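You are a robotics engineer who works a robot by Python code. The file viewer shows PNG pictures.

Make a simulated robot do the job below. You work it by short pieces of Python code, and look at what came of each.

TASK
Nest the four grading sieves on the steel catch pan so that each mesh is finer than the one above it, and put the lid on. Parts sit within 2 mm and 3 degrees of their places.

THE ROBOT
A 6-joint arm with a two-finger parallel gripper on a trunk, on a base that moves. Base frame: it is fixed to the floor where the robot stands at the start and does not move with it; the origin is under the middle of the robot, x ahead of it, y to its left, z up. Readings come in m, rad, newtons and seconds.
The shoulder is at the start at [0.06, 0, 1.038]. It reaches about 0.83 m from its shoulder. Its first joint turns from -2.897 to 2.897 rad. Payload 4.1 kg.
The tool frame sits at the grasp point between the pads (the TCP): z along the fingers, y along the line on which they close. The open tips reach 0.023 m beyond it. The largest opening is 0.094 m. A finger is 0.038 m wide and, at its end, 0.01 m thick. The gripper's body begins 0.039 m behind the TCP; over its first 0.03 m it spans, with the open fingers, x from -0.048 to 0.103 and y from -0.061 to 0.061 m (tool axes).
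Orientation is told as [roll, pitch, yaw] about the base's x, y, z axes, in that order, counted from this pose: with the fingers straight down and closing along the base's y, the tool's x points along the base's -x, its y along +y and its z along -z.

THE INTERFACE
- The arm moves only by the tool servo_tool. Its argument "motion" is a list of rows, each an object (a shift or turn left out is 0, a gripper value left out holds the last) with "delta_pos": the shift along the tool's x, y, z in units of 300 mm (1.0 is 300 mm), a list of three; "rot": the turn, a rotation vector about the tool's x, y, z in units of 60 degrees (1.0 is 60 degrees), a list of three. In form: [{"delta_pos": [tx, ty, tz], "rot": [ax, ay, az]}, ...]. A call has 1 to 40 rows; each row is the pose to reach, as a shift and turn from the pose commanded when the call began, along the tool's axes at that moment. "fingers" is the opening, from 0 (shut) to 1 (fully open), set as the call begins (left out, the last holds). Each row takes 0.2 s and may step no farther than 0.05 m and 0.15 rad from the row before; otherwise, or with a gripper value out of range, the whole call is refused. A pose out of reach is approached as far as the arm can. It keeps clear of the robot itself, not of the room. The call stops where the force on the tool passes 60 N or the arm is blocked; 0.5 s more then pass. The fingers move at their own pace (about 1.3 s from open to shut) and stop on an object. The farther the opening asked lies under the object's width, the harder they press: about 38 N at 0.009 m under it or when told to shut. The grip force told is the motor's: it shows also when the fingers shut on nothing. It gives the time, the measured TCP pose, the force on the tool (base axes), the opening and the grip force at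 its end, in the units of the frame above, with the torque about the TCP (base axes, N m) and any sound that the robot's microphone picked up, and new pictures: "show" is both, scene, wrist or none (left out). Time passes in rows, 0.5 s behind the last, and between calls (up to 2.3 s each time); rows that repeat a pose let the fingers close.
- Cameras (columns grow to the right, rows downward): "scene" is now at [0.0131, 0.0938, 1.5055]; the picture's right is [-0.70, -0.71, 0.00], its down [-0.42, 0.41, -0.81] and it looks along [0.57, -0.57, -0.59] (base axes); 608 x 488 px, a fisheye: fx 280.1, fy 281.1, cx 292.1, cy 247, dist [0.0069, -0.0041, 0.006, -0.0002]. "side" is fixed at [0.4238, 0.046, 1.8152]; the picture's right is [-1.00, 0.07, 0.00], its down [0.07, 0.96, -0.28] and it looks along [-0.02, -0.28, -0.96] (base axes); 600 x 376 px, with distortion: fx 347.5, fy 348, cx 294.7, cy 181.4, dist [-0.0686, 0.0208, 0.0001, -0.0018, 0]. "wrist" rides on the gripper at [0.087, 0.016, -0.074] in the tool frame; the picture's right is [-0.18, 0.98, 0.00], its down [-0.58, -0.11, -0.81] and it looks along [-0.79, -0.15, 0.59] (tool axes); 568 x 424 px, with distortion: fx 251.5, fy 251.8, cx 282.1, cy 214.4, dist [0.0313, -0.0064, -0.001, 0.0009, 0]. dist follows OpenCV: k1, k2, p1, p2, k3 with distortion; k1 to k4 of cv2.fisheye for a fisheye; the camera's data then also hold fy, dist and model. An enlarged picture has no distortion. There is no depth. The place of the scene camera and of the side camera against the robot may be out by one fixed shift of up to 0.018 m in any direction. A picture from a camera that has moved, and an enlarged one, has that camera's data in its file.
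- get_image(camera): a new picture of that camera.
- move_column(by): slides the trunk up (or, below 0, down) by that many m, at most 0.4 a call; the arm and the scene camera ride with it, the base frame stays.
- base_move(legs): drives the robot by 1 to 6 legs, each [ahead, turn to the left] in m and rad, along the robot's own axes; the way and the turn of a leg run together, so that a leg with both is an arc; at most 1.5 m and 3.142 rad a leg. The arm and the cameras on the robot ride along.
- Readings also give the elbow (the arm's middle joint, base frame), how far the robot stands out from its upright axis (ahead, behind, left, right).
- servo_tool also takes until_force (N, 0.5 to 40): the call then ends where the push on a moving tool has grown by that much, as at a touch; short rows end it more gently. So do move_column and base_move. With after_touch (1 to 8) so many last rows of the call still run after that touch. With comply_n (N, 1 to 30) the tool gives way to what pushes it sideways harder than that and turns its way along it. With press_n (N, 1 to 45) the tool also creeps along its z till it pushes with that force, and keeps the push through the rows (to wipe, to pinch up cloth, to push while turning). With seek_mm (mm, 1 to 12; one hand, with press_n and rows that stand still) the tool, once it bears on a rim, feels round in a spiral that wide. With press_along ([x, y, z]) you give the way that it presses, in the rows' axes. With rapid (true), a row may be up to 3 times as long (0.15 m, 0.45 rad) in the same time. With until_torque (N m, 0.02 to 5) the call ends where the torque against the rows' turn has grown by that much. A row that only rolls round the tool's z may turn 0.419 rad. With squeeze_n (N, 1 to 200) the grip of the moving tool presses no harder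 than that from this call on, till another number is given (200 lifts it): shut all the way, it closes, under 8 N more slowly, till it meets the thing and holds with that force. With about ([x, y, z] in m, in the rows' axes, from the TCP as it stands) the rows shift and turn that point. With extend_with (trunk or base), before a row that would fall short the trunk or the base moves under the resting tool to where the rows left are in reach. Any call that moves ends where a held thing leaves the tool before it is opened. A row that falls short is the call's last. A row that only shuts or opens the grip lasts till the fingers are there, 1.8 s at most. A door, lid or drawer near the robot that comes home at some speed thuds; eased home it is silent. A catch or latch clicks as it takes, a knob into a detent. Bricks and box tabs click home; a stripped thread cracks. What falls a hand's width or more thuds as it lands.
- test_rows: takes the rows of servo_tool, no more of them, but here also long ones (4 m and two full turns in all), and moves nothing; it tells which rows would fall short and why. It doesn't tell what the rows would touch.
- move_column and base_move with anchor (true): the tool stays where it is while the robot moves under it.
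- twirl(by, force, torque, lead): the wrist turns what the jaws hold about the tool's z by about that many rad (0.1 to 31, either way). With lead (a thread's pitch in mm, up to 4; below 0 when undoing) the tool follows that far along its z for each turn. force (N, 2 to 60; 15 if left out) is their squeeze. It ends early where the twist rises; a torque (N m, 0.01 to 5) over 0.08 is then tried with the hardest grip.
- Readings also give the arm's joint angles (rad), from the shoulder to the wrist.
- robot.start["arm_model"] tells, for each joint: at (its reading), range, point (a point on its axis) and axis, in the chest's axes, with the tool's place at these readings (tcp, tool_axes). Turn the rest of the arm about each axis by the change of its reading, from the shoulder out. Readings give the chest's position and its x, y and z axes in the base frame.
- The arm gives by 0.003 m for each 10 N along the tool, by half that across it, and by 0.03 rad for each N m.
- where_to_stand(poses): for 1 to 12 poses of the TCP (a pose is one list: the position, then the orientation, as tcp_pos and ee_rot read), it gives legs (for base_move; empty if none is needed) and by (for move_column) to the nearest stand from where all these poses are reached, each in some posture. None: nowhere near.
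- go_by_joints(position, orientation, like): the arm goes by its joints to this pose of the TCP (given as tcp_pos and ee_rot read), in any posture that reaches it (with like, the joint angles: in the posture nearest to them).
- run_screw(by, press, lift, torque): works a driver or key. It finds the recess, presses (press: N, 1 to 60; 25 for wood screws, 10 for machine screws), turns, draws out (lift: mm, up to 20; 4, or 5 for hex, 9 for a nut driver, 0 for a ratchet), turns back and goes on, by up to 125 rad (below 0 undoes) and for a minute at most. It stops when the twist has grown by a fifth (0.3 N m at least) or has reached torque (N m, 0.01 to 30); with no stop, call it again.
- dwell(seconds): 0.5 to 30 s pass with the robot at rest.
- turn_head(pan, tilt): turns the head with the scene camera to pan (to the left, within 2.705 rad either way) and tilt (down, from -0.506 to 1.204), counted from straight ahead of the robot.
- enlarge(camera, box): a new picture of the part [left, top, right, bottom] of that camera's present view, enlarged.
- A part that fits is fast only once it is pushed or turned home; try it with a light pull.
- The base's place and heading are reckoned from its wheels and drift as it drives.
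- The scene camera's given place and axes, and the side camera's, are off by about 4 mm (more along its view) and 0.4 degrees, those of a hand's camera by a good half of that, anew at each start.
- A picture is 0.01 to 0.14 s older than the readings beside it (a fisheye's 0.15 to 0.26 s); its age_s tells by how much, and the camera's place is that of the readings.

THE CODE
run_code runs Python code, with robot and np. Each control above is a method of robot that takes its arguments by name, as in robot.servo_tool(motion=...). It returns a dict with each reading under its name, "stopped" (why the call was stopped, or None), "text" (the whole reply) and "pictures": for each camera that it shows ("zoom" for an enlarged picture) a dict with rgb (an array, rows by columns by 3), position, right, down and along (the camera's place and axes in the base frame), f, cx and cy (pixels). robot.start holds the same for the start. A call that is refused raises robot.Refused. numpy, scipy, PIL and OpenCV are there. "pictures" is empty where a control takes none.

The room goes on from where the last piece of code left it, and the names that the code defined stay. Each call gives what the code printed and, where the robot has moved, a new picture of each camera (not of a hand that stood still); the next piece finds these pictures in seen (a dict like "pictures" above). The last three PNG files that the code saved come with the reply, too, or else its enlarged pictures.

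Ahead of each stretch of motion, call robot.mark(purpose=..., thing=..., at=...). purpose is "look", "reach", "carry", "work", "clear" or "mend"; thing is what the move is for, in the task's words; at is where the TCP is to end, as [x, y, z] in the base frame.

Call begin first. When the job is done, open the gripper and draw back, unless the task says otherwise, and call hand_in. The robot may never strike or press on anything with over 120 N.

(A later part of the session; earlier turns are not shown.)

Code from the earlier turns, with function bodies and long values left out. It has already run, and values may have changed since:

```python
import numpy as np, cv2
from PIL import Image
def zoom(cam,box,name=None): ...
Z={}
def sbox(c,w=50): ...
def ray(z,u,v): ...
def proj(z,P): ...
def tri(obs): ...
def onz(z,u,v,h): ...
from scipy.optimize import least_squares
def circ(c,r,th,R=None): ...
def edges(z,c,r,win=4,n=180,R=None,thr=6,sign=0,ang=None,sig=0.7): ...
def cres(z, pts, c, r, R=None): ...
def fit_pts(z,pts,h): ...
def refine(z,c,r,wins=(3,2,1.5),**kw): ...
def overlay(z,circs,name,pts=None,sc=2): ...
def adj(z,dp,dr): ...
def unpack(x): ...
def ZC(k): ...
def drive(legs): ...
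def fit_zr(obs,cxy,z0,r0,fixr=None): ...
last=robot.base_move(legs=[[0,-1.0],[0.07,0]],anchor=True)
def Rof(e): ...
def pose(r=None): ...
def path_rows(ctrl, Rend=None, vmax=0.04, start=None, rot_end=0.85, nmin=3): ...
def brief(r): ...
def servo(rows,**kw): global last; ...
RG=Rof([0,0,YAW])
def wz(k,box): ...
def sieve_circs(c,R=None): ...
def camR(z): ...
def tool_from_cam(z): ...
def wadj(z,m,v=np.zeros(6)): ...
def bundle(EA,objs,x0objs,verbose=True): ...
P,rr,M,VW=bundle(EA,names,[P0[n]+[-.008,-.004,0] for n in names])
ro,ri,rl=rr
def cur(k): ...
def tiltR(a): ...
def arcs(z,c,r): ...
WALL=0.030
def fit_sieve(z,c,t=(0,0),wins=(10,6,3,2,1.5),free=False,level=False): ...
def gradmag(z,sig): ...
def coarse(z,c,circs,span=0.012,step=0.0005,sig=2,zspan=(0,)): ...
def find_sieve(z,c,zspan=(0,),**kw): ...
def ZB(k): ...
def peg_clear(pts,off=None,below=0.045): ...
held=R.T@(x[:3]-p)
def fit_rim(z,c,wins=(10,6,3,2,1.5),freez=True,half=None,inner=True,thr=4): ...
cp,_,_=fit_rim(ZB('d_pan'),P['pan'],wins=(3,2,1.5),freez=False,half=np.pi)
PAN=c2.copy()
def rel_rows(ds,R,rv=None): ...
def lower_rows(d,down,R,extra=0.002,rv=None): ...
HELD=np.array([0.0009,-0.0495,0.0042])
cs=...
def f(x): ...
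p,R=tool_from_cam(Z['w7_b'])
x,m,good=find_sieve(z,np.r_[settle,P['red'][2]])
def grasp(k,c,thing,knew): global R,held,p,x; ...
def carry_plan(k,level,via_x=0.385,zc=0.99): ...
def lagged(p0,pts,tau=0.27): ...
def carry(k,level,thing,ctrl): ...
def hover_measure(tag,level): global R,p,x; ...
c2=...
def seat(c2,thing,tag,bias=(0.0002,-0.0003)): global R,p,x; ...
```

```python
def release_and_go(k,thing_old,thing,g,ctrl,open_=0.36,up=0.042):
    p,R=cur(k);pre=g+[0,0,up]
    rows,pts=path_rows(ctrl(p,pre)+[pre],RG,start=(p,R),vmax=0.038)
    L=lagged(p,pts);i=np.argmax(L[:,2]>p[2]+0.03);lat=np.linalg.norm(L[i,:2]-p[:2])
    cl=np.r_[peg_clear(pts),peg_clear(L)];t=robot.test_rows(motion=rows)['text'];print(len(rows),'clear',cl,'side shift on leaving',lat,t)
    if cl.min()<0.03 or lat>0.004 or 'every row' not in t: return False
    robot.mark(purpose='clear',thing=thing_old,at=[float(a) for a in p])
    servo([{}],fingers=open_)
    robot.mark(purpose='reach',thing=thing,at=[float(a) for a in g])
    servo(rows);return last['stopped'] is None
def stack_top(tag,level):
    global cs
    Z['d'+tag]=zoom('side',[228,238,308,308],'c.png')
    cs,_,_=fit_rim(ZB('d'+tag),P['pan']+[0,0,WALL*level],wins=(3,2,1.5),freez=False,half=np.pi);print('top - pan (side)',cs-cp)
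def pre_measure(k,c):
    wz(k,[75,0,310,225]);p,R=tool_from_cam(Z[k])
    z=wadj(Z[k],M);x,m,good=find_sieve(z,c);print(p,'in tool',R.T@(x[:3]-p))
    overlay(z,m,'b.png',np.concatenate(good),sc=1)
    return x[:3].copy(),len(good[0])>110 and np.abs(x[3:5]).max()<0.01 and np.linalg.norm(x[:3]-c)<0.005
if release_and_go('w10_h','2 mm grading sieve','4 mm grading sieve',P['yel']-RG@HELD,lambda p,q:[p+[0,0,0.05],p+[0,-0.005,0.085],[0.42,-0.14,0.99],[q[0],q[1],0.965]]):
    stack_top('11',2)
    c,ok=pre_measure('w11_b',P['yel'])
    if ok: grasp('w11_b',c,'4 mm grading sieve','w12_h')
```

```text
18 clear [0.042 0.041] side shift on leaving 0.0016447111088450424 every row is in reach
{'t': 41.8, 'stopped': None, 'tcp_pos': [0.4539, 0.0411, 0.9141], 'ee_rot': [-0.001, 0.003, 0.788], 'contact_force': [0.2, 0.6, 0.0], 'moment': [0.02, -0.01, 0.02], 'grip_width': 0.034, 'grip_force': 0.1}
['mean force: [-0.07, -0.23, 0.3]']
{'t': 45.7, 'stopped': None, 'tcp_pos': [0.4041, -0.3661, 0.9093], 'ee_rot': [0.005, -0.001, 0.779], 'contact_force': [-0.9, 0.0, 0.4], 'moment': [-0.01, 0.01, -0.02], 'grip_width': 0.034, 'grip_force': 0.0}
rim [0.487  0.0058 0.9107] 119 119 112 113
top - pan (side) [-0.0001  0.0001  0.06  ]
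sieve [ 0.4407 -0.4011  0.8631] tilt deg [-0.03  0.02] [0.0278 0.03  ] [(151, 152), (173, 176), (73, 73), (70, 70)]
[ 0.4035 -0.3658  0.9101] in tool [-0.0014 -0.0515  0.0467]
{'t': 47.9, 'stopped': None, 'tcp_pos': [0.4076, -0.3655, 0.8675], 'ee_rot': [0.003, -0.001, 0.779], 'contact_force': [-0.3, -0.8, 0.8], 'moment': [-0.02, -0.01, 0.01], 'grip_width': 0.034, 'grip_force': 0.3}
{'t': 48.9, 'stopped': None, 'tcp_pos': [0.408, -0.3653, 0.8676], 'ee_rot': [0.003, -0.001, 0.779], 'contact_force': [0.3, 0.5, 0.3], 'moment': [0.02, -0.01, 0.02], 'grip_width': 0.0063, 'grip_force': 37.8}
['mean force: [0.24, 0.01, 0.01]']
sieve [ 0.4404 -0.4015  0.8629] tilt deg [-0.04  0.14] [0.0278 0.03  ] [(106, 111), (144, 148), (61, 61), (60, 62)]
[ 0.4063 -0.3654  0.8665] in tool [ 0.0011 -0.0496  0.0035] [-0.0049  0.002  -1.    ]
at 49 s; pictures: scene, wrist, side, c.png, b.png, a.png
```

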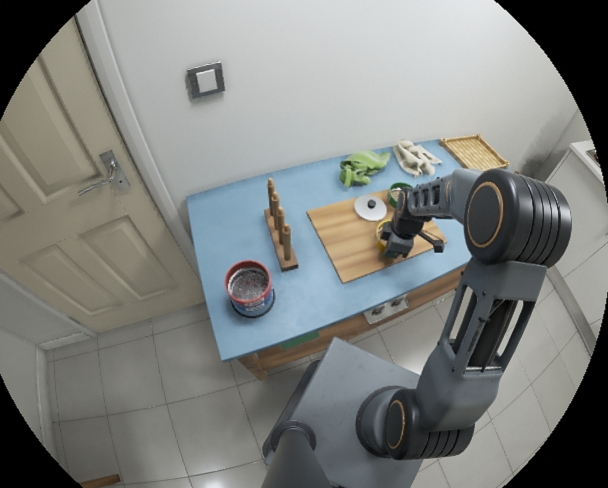

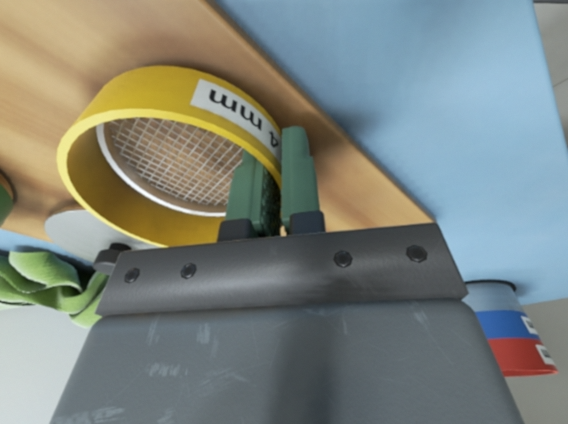

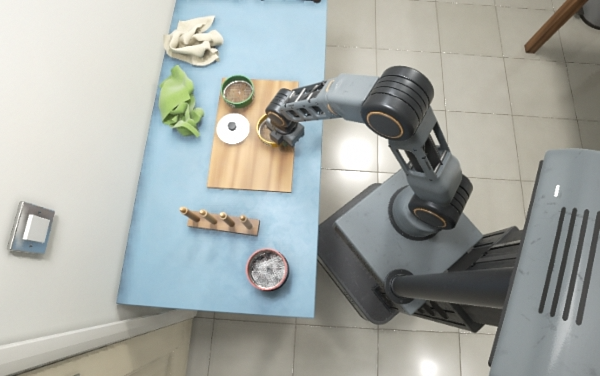

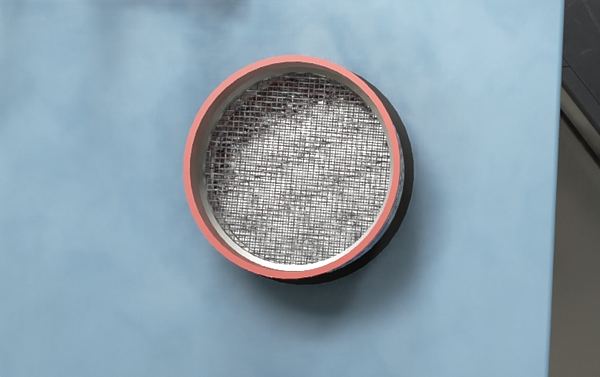

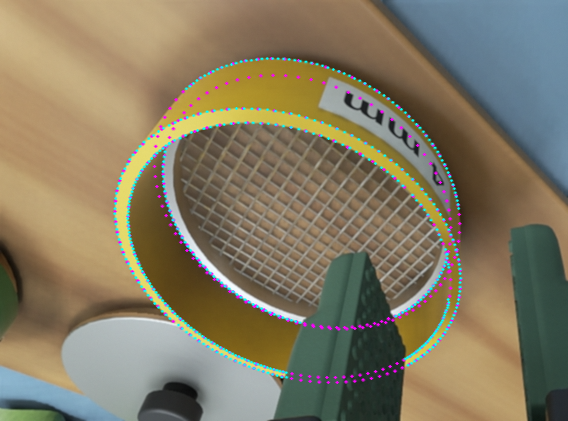

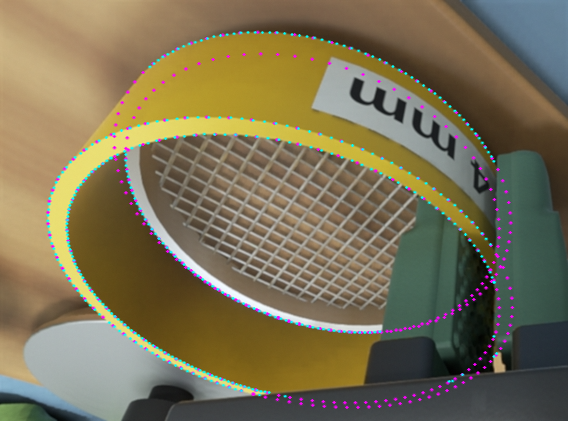

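```python
if carry('w12_h',3,'4 mm grading sieve',lambda p,h:[p+[0,0,0.07],[0.39,-0.25,1.02],[0.39,-0.06,1.035],[h[0],h[1],1.025]]):
    c2=hover_measure('w13',3)
```

```text
[0.4536 0.0395 0.9442] 19 clear [0.036 0.089 0.032 0.085] every row is in reach
{'t': 53.0, 'stopped': None, 'tcp_pos': [0.4546, 0.0403, 0.9709], 'ee_rot': [-0.001, 0.004, 0.788], 'contact_force': [0.5, 0.4, -0.1], 'moment': [0.04, 0.06, 0.01], 'grip_width': 0.0061, 'grip_force': 37.5}
sieve [0.4895 0.0043 0.9665] tilt deg [-0.37  0.26] [0.0278 0.03  ] [(108, 113), (143, 149), (35, 35), (57, 59)]
[0.455  0.0402 0.97  ] in tool [ 0.001  -0.0497  0.0036] [-0.0047 -0.001  -1.    ]
rim [0.4883 0.0045 0.9107] 107 109 104 106
rim [0.4887 0.0045 0.9097] 110 112 101 103
rim [0.488  0.0056 0.967 ] 87 90 85 89
below - held: wrist [-0.0012  0.0002 -0.0558] [-0.0009  0.0002 -0.0568] side [-0.001   0.0003 -0.0563]
at 53 s; pictures: scene, wrist, side, a.png
```

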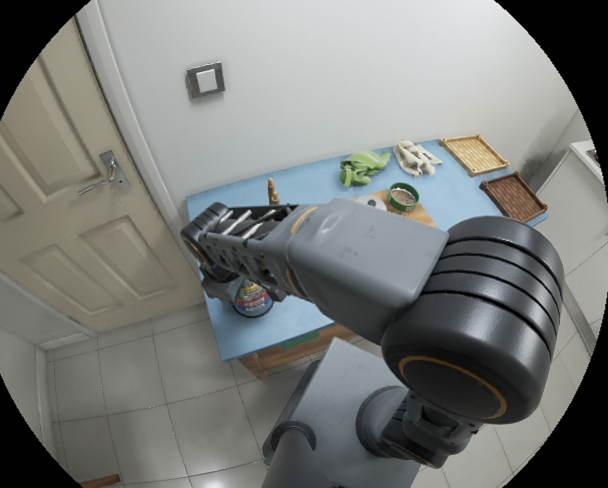

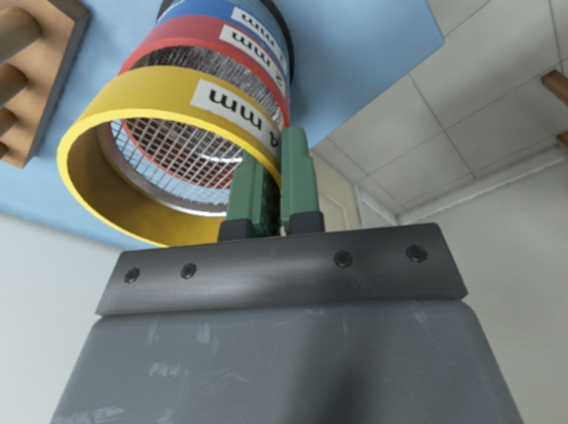

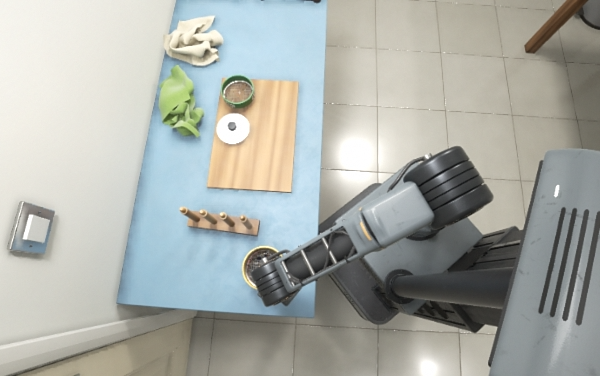

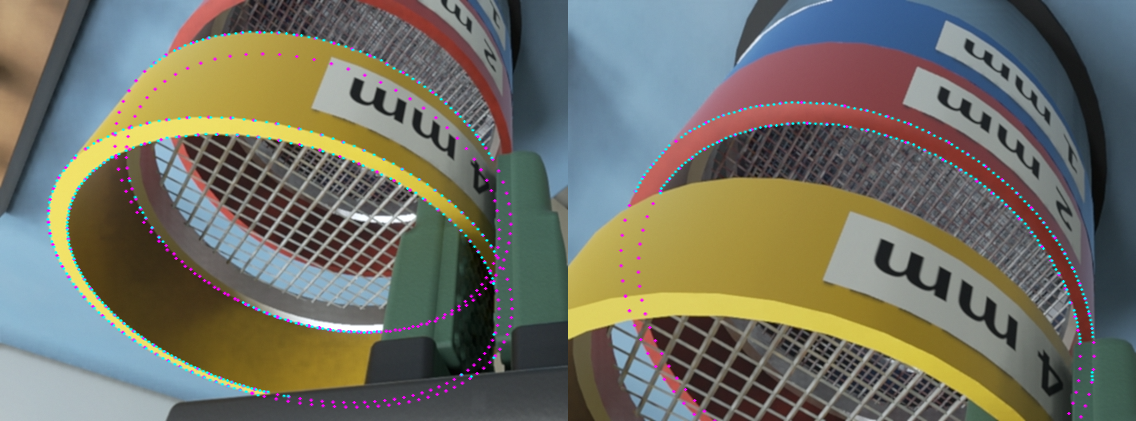

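```python
seat(c2,'4 mm grading sieve','w14',bias=(0.0001,-0.0001))
```

```text
{'t': 55.5, 'stopped': "stopped in row 8: the force on the tool changed by as much as was asked; the commanded pose now lies on the row's line, as far along as the tool got", 'tcp_pos': [0.4547, 0.0405, 0.9459], 'ee_rot': [-0.003, -0.002, 0.789], 'contact_force': [0.1, -1.1, 1.3], 'moment': [0.04, -0.04, 0.01], 'grip_width': 0.0061, 'grip_force': 38.0}
["stopped in row 8: the force on the tool changed by as much as was asked; the commanded pose now lies on the row's line, as far along as the tool got"]
sieve [0.4887 0.0035 0.9396] tilt deg [-0.16  0.13] [0.0278 0.03  ] [(109, 111), (144, 148), (42, 42), (60, 60)]
[0.4542 0.0394 0.9431] in tool [ 0.001  -0.0497  0.0036] sieve - seat [ 0.     -0.0009 -0.0001]
at 56 s; pictures: scene, wrist, side, a.png
```

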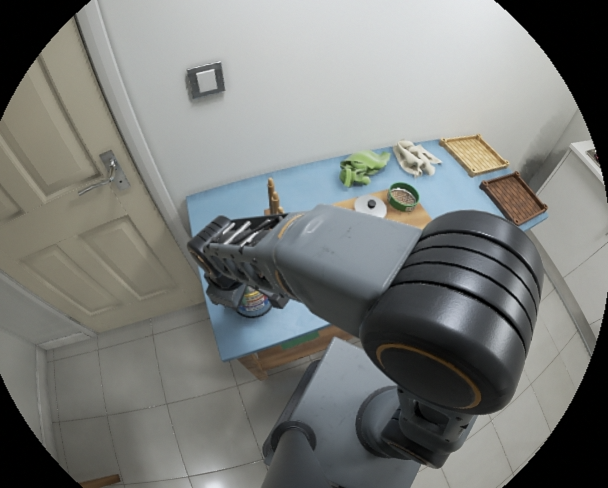

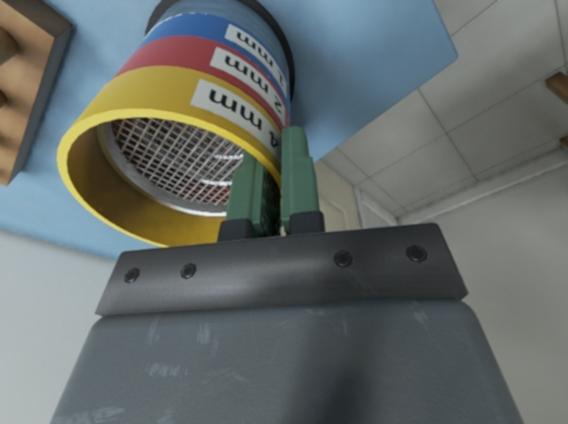

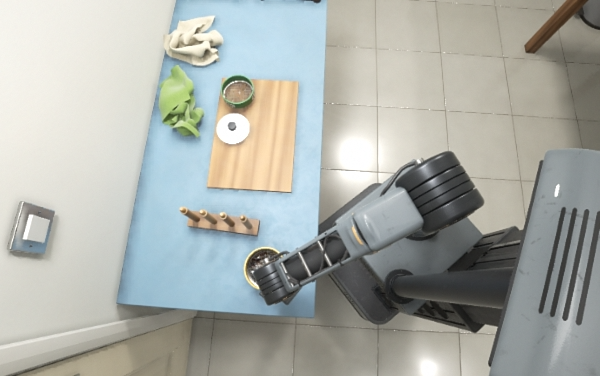

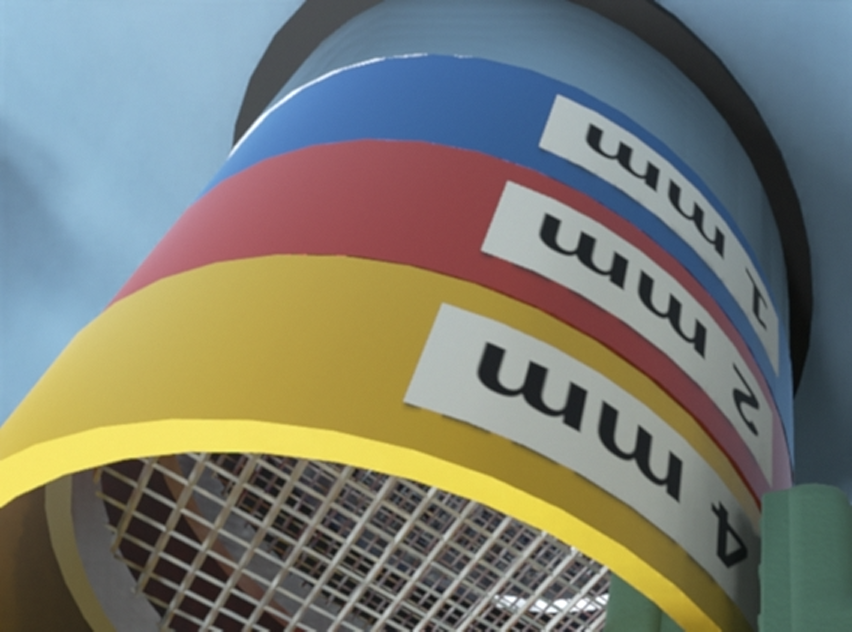

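```python
if release_and_go('w14_h','4 mm grading sieve','8 mm grading sieve',P['grn']-RG@HELD,lambda p,q:[p+[0,0,0.05],p+[0,-0.005,0.085],[0.45,-0.16,1.025],[q[0],q[1],0.97]]):
    stack_top('15',3)
    c,ok=pre_measure('w15_b',P['grn'])
    wz('w15_l',[230,110,400,245])
    if ok: grasp('w15_b',c,'8 mm grading sieve','w16_h')
```

```text
21 clear [0.032 0.03 ] side shift on leaving 0.002182309683283227 every row is in reach
{'t': 56.5, 'stopped': None, 'tcp_pos': [0.4548, 0.0406, 0.9458], 'ee_rot': [-0.003, 0.0, 0.789], 'contact_force': [-0.6, -0.3, -0.2], 'moment': [-0.01, 0.01, 0.02], 'grip_width': 0.0342, 'grip_force': 0.0}
['mean force: [-0.08, -0.24, 0.34]']
{'t': 61.1, 'stopped': None, 'tcp_pos': [0.5091, -0.5045, 0.9114], 'ee_rot': [-0.003, 0.0, 0.789], 'contact_force': [0.1, 0.0, -0.4], 'moment': [-0.01, 0.0, 0.04], 'grip_width': 0.0342, 'grip_force': 0.0}
rim [0.4875 0.0053 0.9407] 120 120 104 105
top - pan (side) [ 0.0003 -0.0004  0.09  ]
sieve [ 0.5455 -0.5404  0.8634] tilt deg [ 0.03 -0.  ] [0.0278 0.03  ] [(142, 143), (164, 166), (77, 77), (55, 55)]
[ 0.5092 -0.5043  0.912 ] in tool [ 0.0001 -0.0511  0.0487]
{'t': 63.2, 'stopped': None, 'tcp_pos': [0.5102, -0.5059, 0.8679], 'ee_rot': [-0.003, 0.0, 0.789], 'contact_force': [0.4, 0.4, 0.0], 'moment': [0.04, 0.02, -0.05], 'grip_width': 0.0342, 'grip_force': 0.1}
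{'t': 64.4, 'stopped': None, 'tcp_pos': [0.5102, -0.5058, 0.868], 'ee_rot': [-0.001, 0.0, 0.789], 'contact_force': [-0.3, 0.2, 0.0], 'moment': [0.01, 0.04, 0.01], 'grip_width': 0.006, 'grip_force': 38.2}
['mean force: [0.06, -0.04, 0.31]']
sieve [ 0.5442 -0.5412  0.8628] tilt deg [-0.07 -0.06] [0.0278 0.03  ] [(111, 114), (140, 144), (61, 61), (57, 60)]
[ 0.5099 -0.5054  0.8666] in tool [ 0.0012 -0.0496  0.004 ] [-0.0013 -0.0013 -1.    ]
at 64 s; pictures: scene, wrist, side, c.png, b.png, a.png
```

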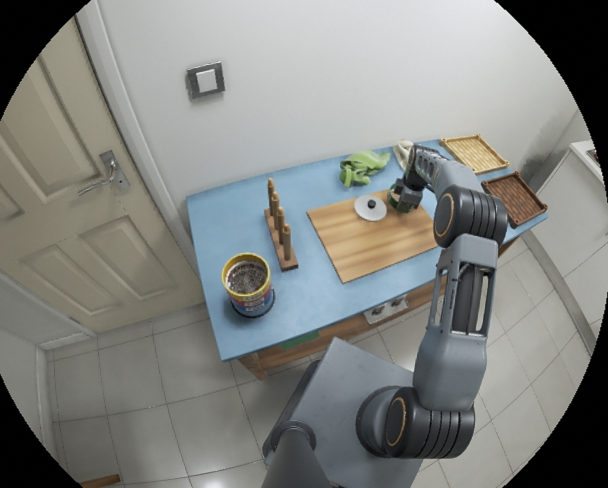

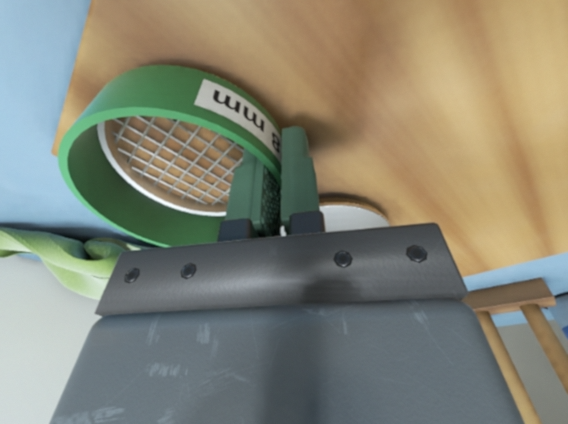

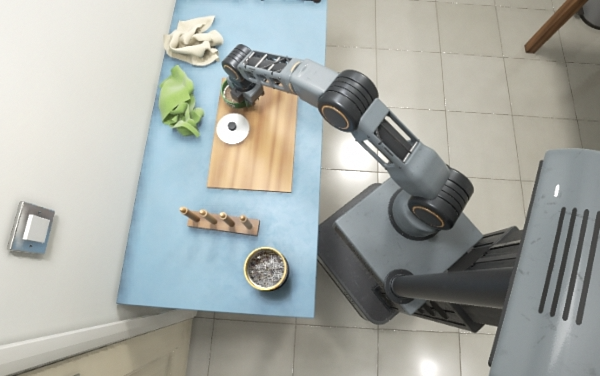

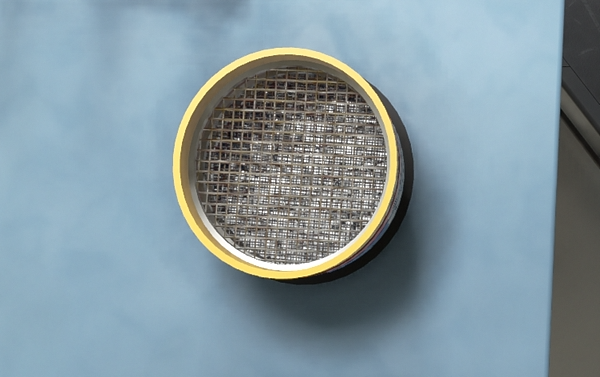

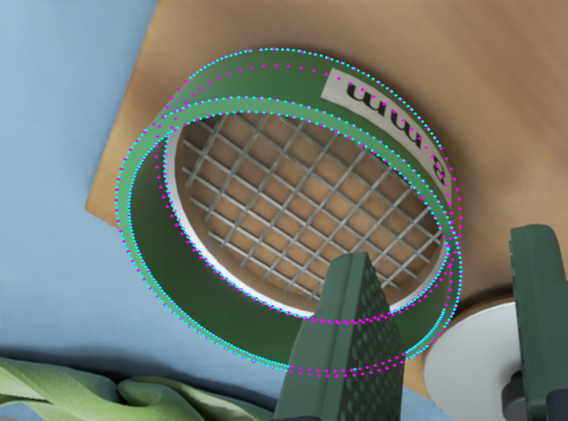

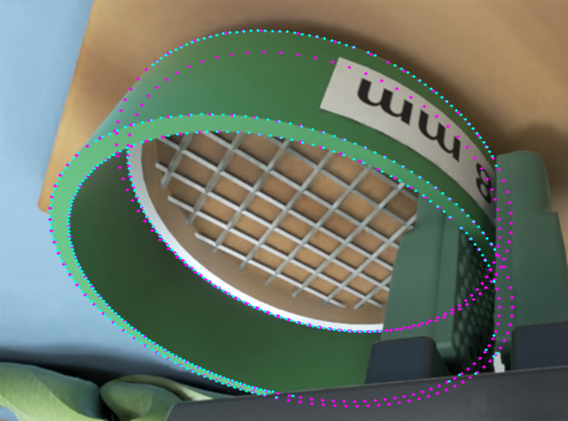

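```python
if carry('w16_h',4,'8 mm grading sieve',lambda p,h:[p+[0,0,0.09],[0.44,-0.32,1.045],[0.42,-0.08,1.065],[h[0],h[1],1.06]]):
    c2=hover_measure('w17',4)
```

```text
[0.4537 0.0395 0.9747] 23 clear [0.038 0.075 0.037 0.073] every row is in reach
{'t': 69.3, 'stopped': None, 'tcp_pos': [0.4579, 0.0398, 1.0023], 'ee_rot': [0.002, 0.004, 0.78], 'contact_force': [-0.1, -0.6, -1.5], 'moment': [0.01, 0.01, -0.02], 'grip_width': 0.0059, 'grip_force': 38.0}
sieve [0.4903 0.0039 0.998 ] tilt deg [-0.1   0.17] [0.0278 0.03  ] [(109, 115), (138, 142), (27, 27), (50, 57)]
[0.4561 0.0399 1.0019] in tool [ 0.001  -0.0497  0.004 ] [-0.0013 -0.0019 -1.    ]
rim [0.4878 0.0041 0.9407] 108 108 113 113
rim [0.4877 0.0041 0.9408] 108 108 113 113
rim [0.4899 0.0051 0.9985] 79 84 76 79
below - held: wrist [-0.0026  0.0002 -0.0573] [-0.0027  0.0002 -0.0571] side [-0.0024  0.0001 -0.0578]
at 69 s; pictures: scene, wrist, side, a.png
```

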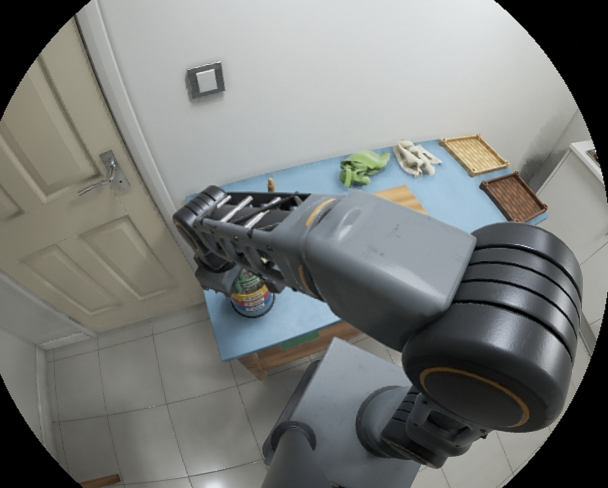

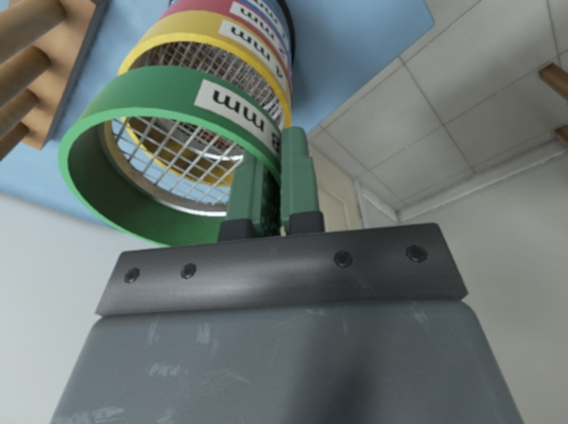

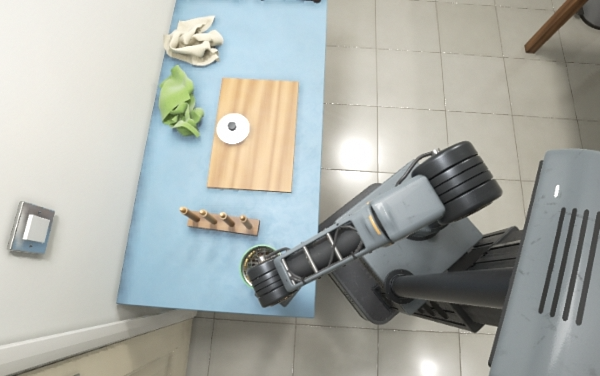

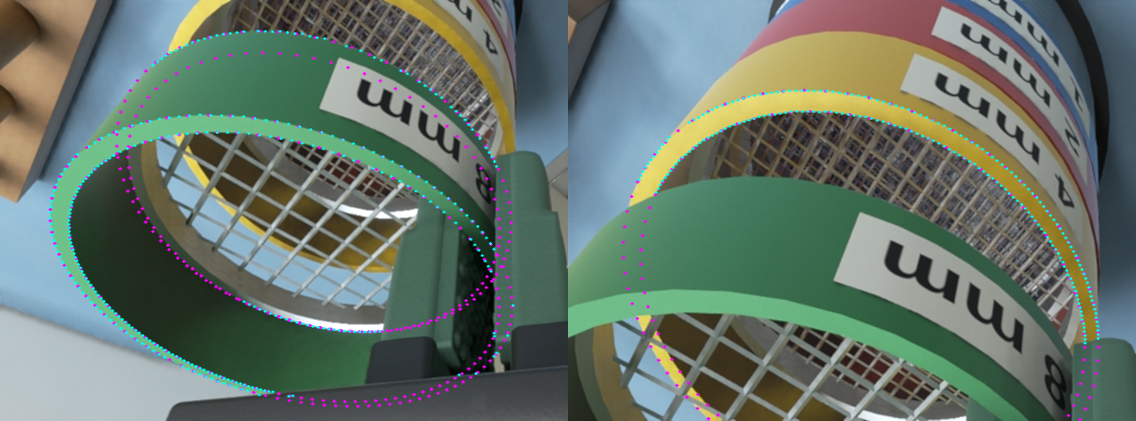

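```python
seat(c2,'8 mm grading sieve','w18',bias=(0.0,0.0002))
L=P['lid']
kc=[(L,rl),(L+[0,0,0.0205],0.0115),(L+[0,0,0.009],0.0115),(L,0.007),(L-[0,0,0.003],rl),(L-[0,0,0.011],0.046)]
def crop_ov(z,c,circs,half,sc):
    im=overlay(z,circs,None,sc=sc);q=((proj(z,c)[0]+.5)*sc).astype(int)
    im=np.pad(im,((half,half),(half,half),(0,0)));return im[q[1]:q[1]+2*half,q[0]:q[0]+2*half]
Image.fromarray(np.concatenate([crop_ov(ZB('s_red'),L,kc,280,2.4),crop_ov(wadj(Z['w1_y'],M,VW['w1']),L,kc,280,2.4)],1)).save('b.png')
```

```text
{'t': 71.2, 'stopped': None, 'tcp_pos': [0.4535, 0.041, 0.9759], 'ee_rot': [0.0, 0.002, 0.782], 'contact_force': [0.3, 0.5, 3.4], 'moment': [0.05, -0.06, -0.01], 'grip_width': 0.0059, 'grip_force': 38.1}
sieve [0.4884 0.0047 0.9698] tilt deg [-0.09  0.01] [0.0278 0.03  ] [(109, 113), (138, 144), (29, 29), (61, 62)]
[0.454  0.0406 0.9738] in tool [ 0.001  -0.0497  0.004 ] sieve - seat [ 0.0007  0.0006 -0.001 ]
at 71 s; pictures: scene, wrist, side, a.png, b.png
```

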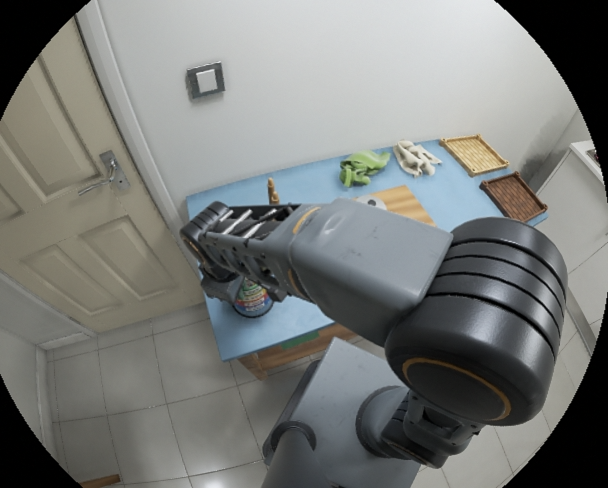

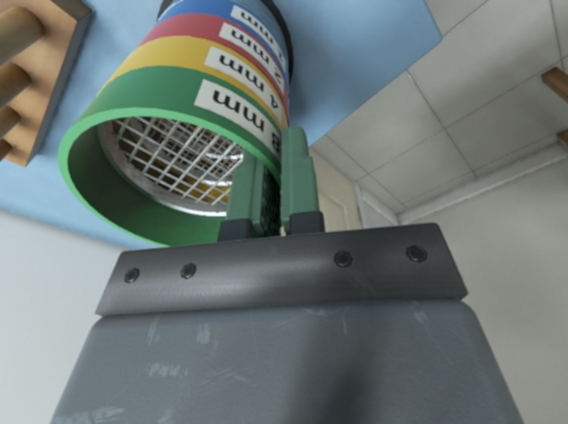

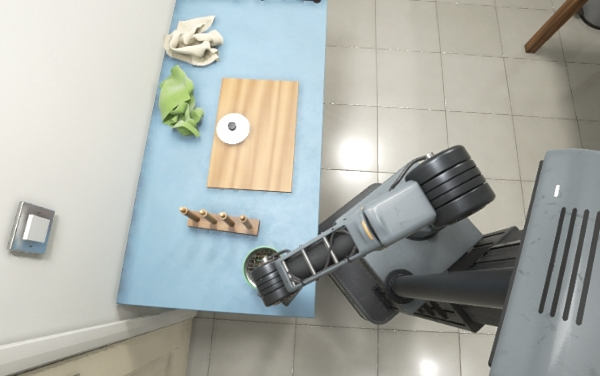

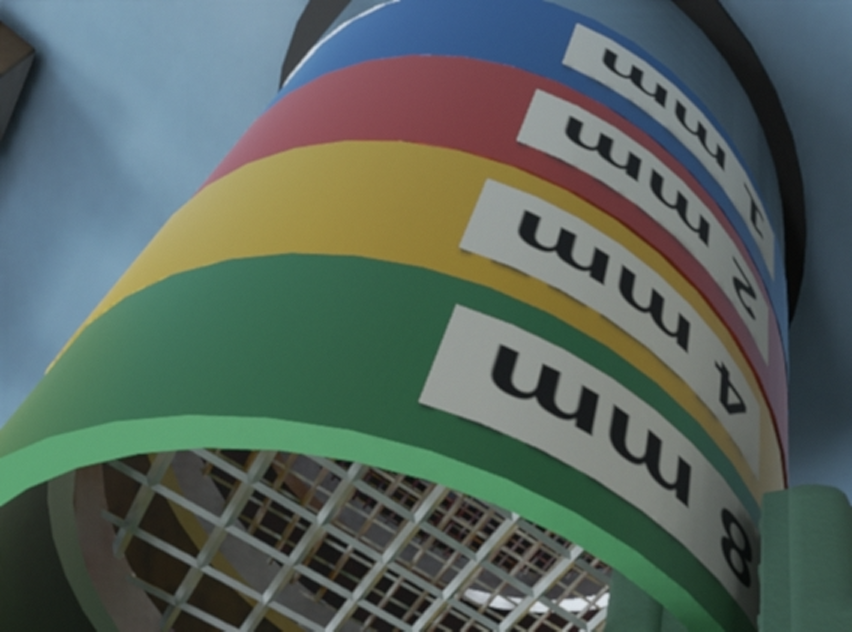

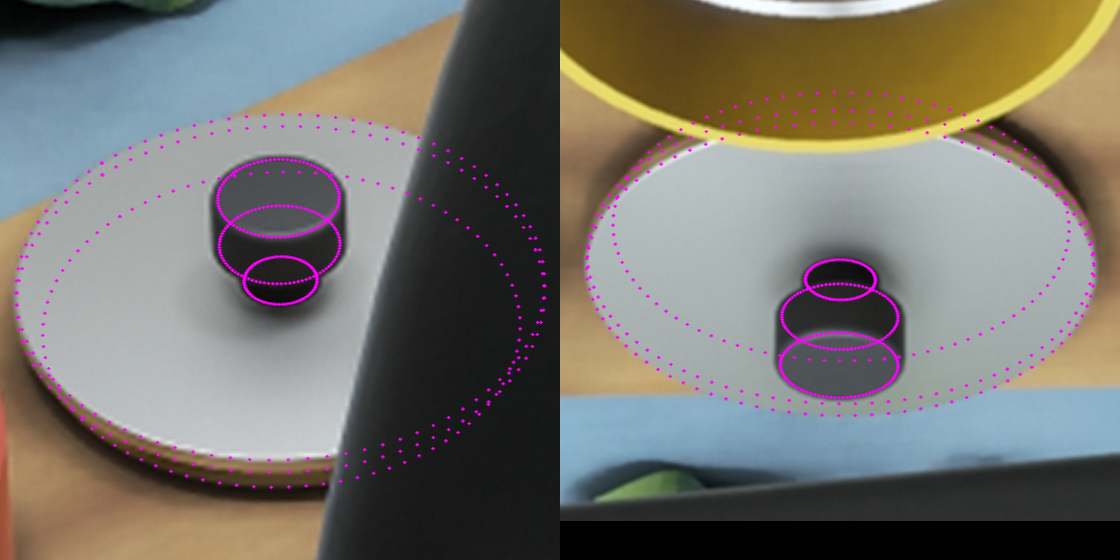

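```python
def fit_lid(z,c,t=(0,0),wins=(5,3,2,1.5),idx=(0,1,2,3,4),r=None,sign=0):
    x=np.r_[c,t].astype(float);idx=list(idx);r=r or rl
    for w in wins:
        pts=edges(z,x[:3],r,w,R=tiltR(x[3:5]),n=240,sign=sign)
        def ff(y):
            xx=x.copy();xx[idx]=y;return cres(z,pts,xx[:3],r,tiltR(xx[3:5]))
        s=least_squares(ff,x[idx],loss='cauchy',f_scale=max(.4,w/5),x_scale=1e-3);x[idx]=s.x
    g=pts[np.abs(ff(s.x))<1];print('lid',x[:3],'tilt',np.degrees(x[3:5]).round(2),len(g),len(pts));return x,g
gl=P['lid']+[0.0005,0.0003,0.026]
if release_and_go('w18_h','8 mm grading sieve','lid',gl,lambda p,q:[p+[0,0,0.05],p+[0,-0.005,0.08],[0.48,-0.19,1.06],[q[0],q[1],0.98]],open_=0.5,up=0.034):
    stack_top('19',4)
    wz('w19_l',[160,0,400,200]);p,R=tool_from_cam(Z['w19_l']);z=wadj(Z['w19_l'],M)
    c=coarse(z,P['lid'],[(0,rl,np.linspace(0,2*np.pi,120))],span=0.004,step=0.00025)
    xl,g_=fit_lid(z,c,idx=(0,1,2));print(p,'in tool',R.T@(xl[:3]-p))
    overlay(z,[(xl[:3],rl),(xl[:3]+[0,0,0.0195],0.0127),(xl[:3]-[0,0,0.003],rl)],'a.png',g_)
```

```text
20 clear [0.046 0.044] side shift on leaving 0.002510285732039128 every row is in reach
{'t': 72.6, 'stopped': None, 'tcp_pos': [0.4533, 0.0412, 0.9757], 'ee_rot': [0.0, 0.002, 0.782], 'contact_force': [-0.2, 0.2, -0.7], 'moment': [0.0, 0.01, 0.0], 'grip_width': 0.0466, 'grip_force': 0.1}
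['mean force: [0.27, 0.06, 0.24]']
{'t': 77.1, 'stopped': None, 'tcp_pos': [0.566, -0.4232, 0.8949], 'ee_rot': [0.0, 0.002, 0.782], 'contact_force': [0.0, -0.7, 1.1], 'moment': [0.04, 0.02, 0.0], 'grip_width': 0.0466, 'grip_force': 0.1}
rim [0.4868 0.0058 0.9707] 120 120 103 103
top - pan (side) [-0.0004  0.0001  0.12  ]
lid [ 0.5667 -0.424   0.8356] tilt [0. 0.] 163 188
[ 0.565  -0.4237  0.8944] in tool [-0.001  -0.0013  0.0588]
at 77 s; pictures: scene, wrist, side, c.png, a.png
```

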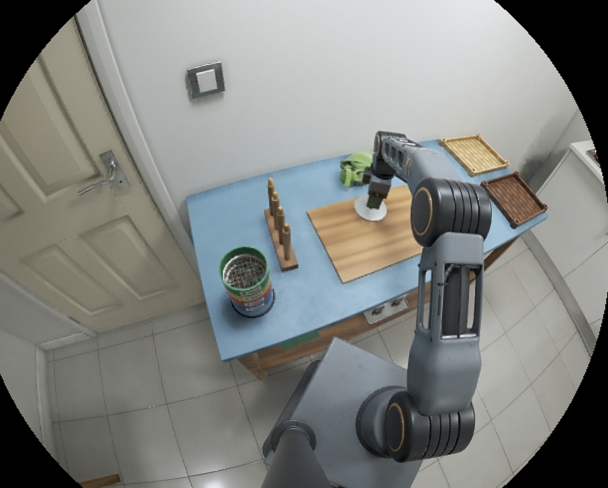

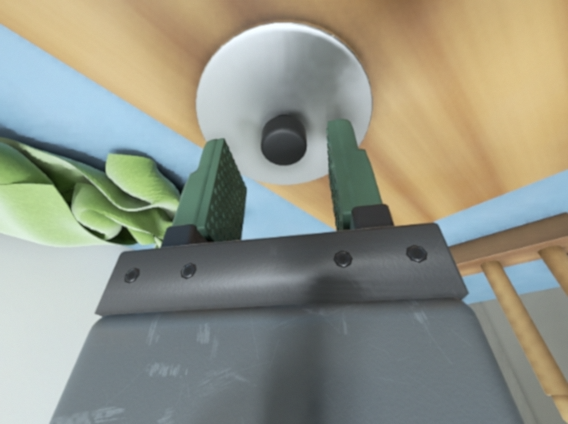

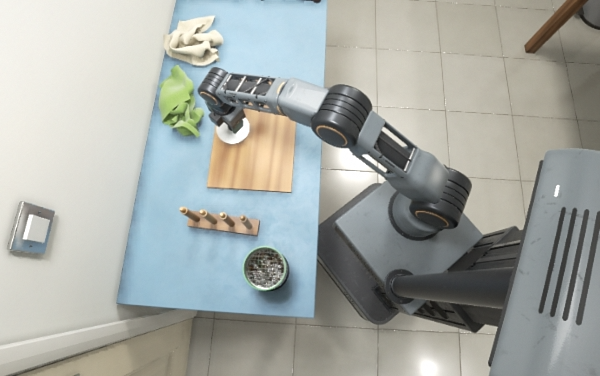

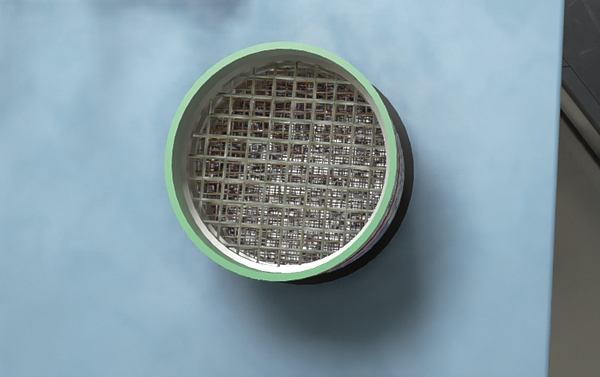

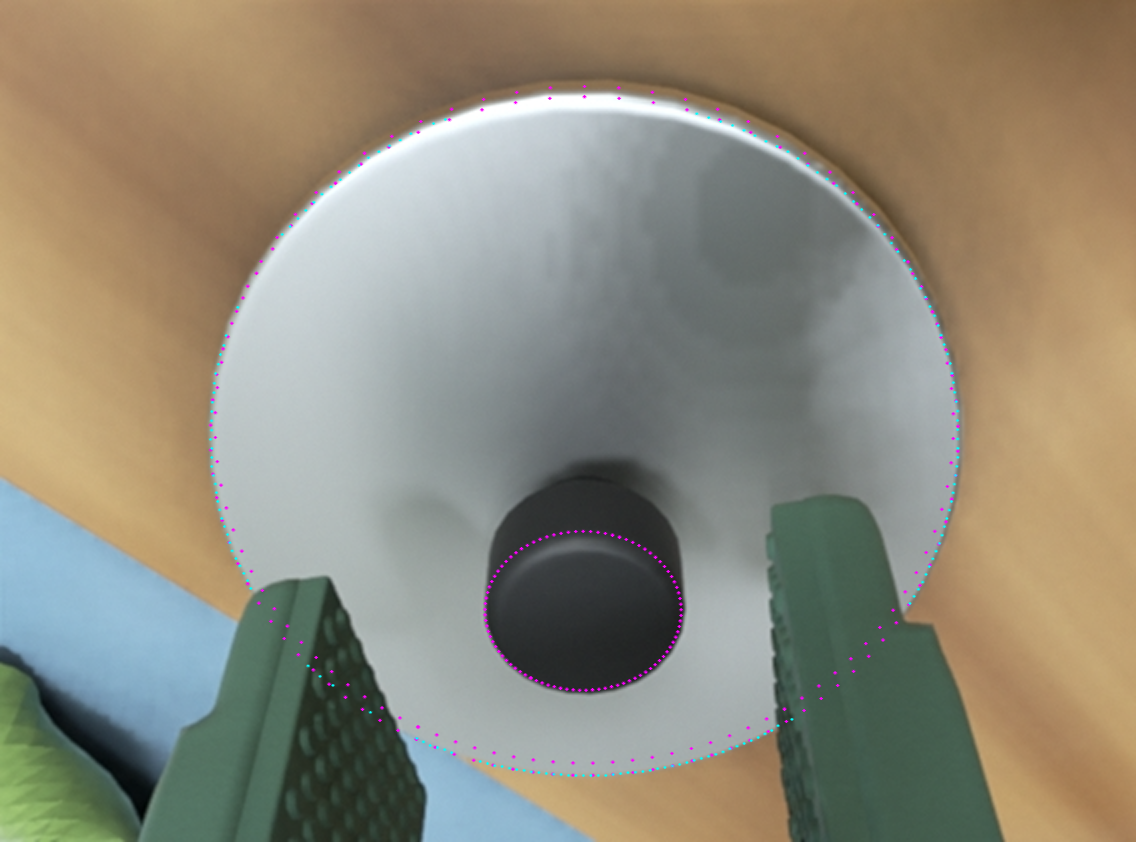

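```python
p,R=cur('w19_l');g=xl[:3]-RG@np.array([0.001,0,0.0258]);d=g-p
n=7;ds=[[d[0]*min(1,(i+1)/2),d[1]*min(1,(i+1)/2),d[2]*(i+1)/n] for i in range(n)]
robot.mark(purpose='reach',thing='lid',at=[float(a) for a in g])
servo(rel_rows(ds,R),until_force=5)
if last['stopped'] is None:
    servo([{}],fingers=0)
    wz('w20_l',[150,30,410,245]);p,R=tool_from_cam(Z['w20_l']);z=wadj(Z['w20_l'],M)
    c=coarse(z,xl[:3],[(0,rl,np.linspace(0,2*np.pi,120))],span=0.003,step=0.00025)
    x0_,g_=fit_lid(z,c,idx=(0,1,2));held=R.T@(x0_[:3]-p);print(p,'in tool',held)
    x1_,g1=fit_lid(z,x0_[:3])
    overlay(z,[(x0_[:3],rl),(x0_[:3]+[0,0,0.0195],0.0127)],'a.png',g_)
```

```text
{'t': 78.7, 'stopped': None, 'tcp_pos': [0.5684, -0.4223, 0.8643], 'ee_rot': [0.0, 0.002, 0.782], 'contact_force': [0.0, 0.2, 4.1], 'moment': [0.13, 0.05, -0.03], 'grip_width': 0.0466, 'grip_force': 0.2}
{'t': 79.7, 'stopped': None, 'tcp_pos': [0.5685, -0.4222, 0.8643], 'ee_rot': [-0.001, 0.0, 0.782], 'contact_force': [0.2, -0.2, 4.7], 'moment': [0.04, 0.06, -0.01], 'grip_width': 0.0246, 'grip_force': 38.5}
['mean force: [-0.45, -0.03, 4.52]']
lid [ 0.5686 -0.4243  0.8347] tilt [0. 0.] 141 167
[ 0.5678 -0.4218  0.8623] in tool [ 0.0013 -0.0023  0.0276]
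lid [ 0.5686 -0.4244  0.8346] tilt [0.51 0.07] 153 174
at 80 s; pictures: scene, wrist, side, a.png
```

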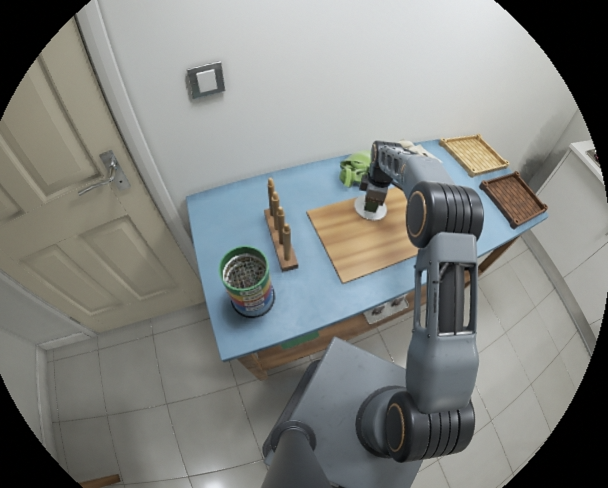

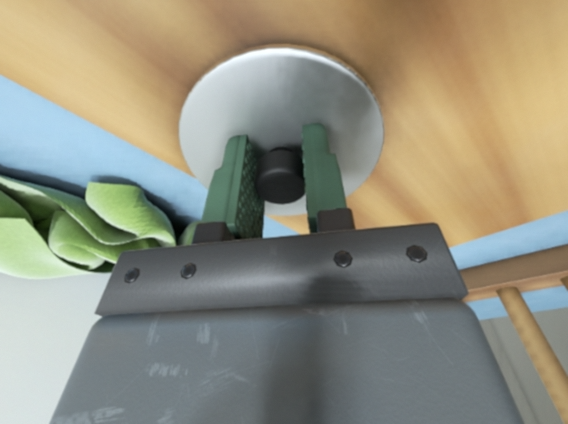

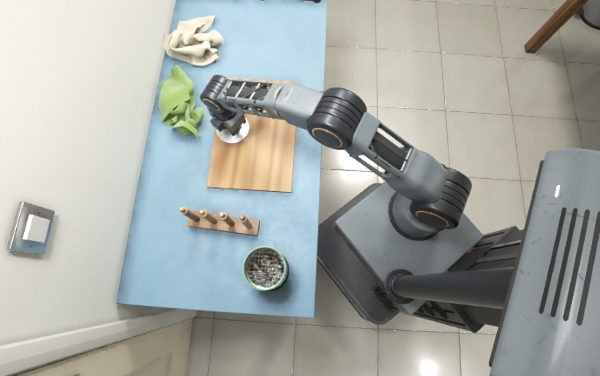

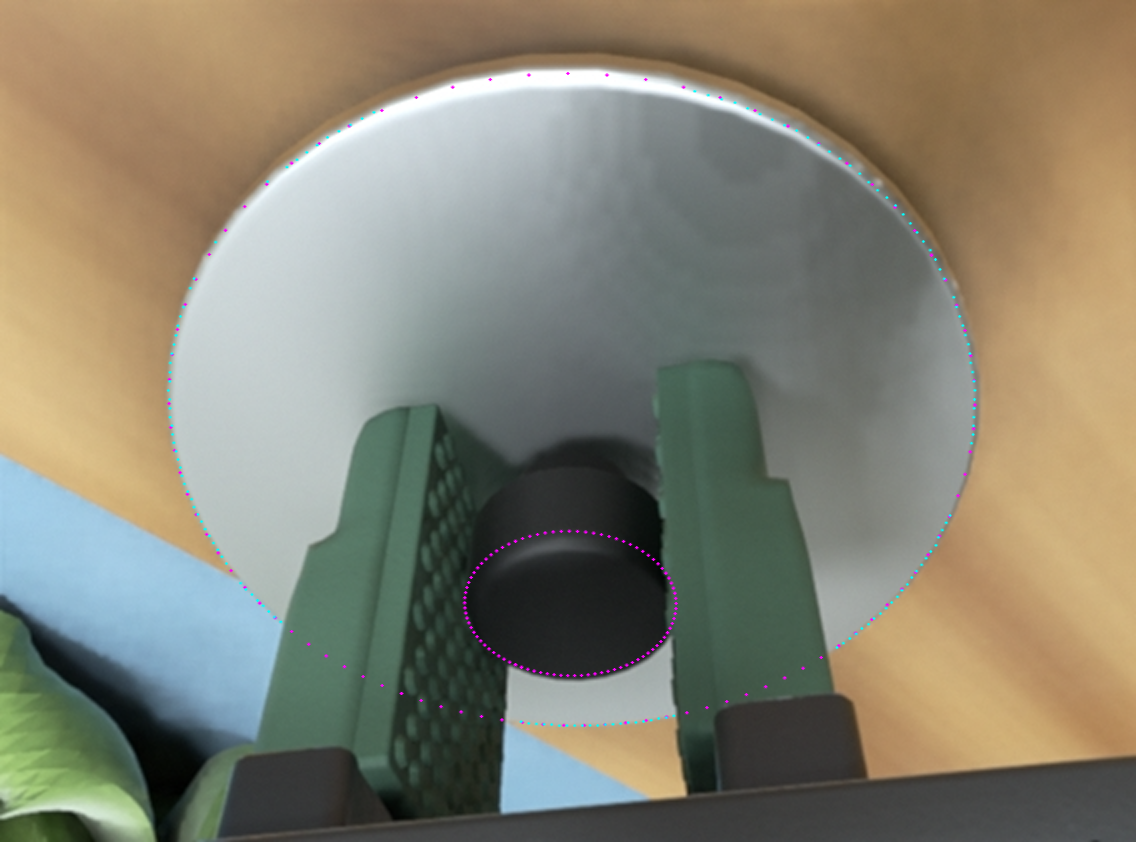

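```python
p,R=cur('w20_l')
TOP=np.array([0.4878,0.0044,0.9703])
tgt=TOP+[0,0,0.003]-RG@held;hov=tgt+[-0.0005,0,0.027]
rows,pts=path_rows([p+[0,0,0.10],[0.49,-0.28,1.07],[0.46,-0.10,1.085],[hov[0],hov[1],1.08],hov],RG,start=(p-[0,0,0.001],R),vmax=0.036)
cl=np.r_[peg_clear(pts,RG@held),peg_clear(lagged(p,pts),RG@held)];t=robot.test_rows(motion=rows)['text'];print(tgt,len(rows),cl,t)
if cl.min()>0.03 and 'every row' in t:
    robot.mark(purpose='carry',thing='lid',at=[float(a) for a in tgt])
    servo(rows)
    wz('w21_l',[150,30,410,245]);wz('w21_p',[165,0,400,170]);p,R=tool_from_cam(Z['w21_l']);z=wadj(Z['w21_l'],M)
    x0_,g_=fit_lid(z,p+R@held,idx=(0,1,2));print(p,'in tool',R.T@(x0_[:3]-p))
    x1_,g1=fit_lid(z,x0_[:3])
    overlay(z,[(x0_[:3],rl),(x0_[:3]+[0,0,0.0195],0.0127)],'a.png',g_)
    z=wadj(Z['w21_p'],M);a,h=arcs(z,TOP,ro);th=np.linspace(a-h,a+h,60)
    c=coarse(z,TOP,[(0,ro,th),(0,ri,th),(-WALL,ro,th)],span=0.003,step=0.00025)
    c1,go,gi=fit_rim(z,c,wins=(5,3,2,1.5),freez=False);c2,go,gi=fit_rim(z,c1,wins=(3,2,1.5))
    overlay(z,[(c2,ro),(c2,ri)],'b.png',np.r_[go,gi])
    Z['d21']=zoom('side',[228,238,308,308],'c.png')
    ch,_,_=fit_rim(ZB('d21'),x0_[:3]+P['pan']-PAN,wins=(3,2,1.5),freez=False,half=np.pi,inner=False)
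    print('below - held: wrist',c1-x0_[:3],c2-x0_[:3],'side',cs-ch)
```

```text
[0.4871 0.0069 1.0009] 21 [0.056 0.072 0.054 0.071] every row is in reach
{'t': 84.3, 'stopped': None, 'tcp_pos': [0.4874, 0.0054, 1.03], 'ee_rot': [0.003, 0.004, 0.792], 'contact_force': [0.4, -0.3, -0.2], 'moment': [-0.01, 0.0, 0.01], 'grip_width': 0.0246, 'grip_force': 38.0}
lid [0.4872 0.005  1.0014] tilt [0. 0.] 147 159
[0.4871 0.0073 1.029 ] in tool [ 0.0015 -0.0018  0.0276]
lid [0.4873 0.0049 1.0014] tilt [0.12 0.29] 149 154
rim [0.488  0.0064 0.9703] 80 86 93 96
rim [0.4878 0.0062 0.9714] 83 85 94 96
rim [0.4856 0.006  1.0019] 45 49 0 0
below - held: wrist [ 0.0008  0.0013 -0.0311] [ 0.0006  0.0012 -0.03  ] side [ 0.0012 -0.0002 -0.0312]
at 84 s; pictures: scene, wrist, side, a.png, b.png, c.png
```

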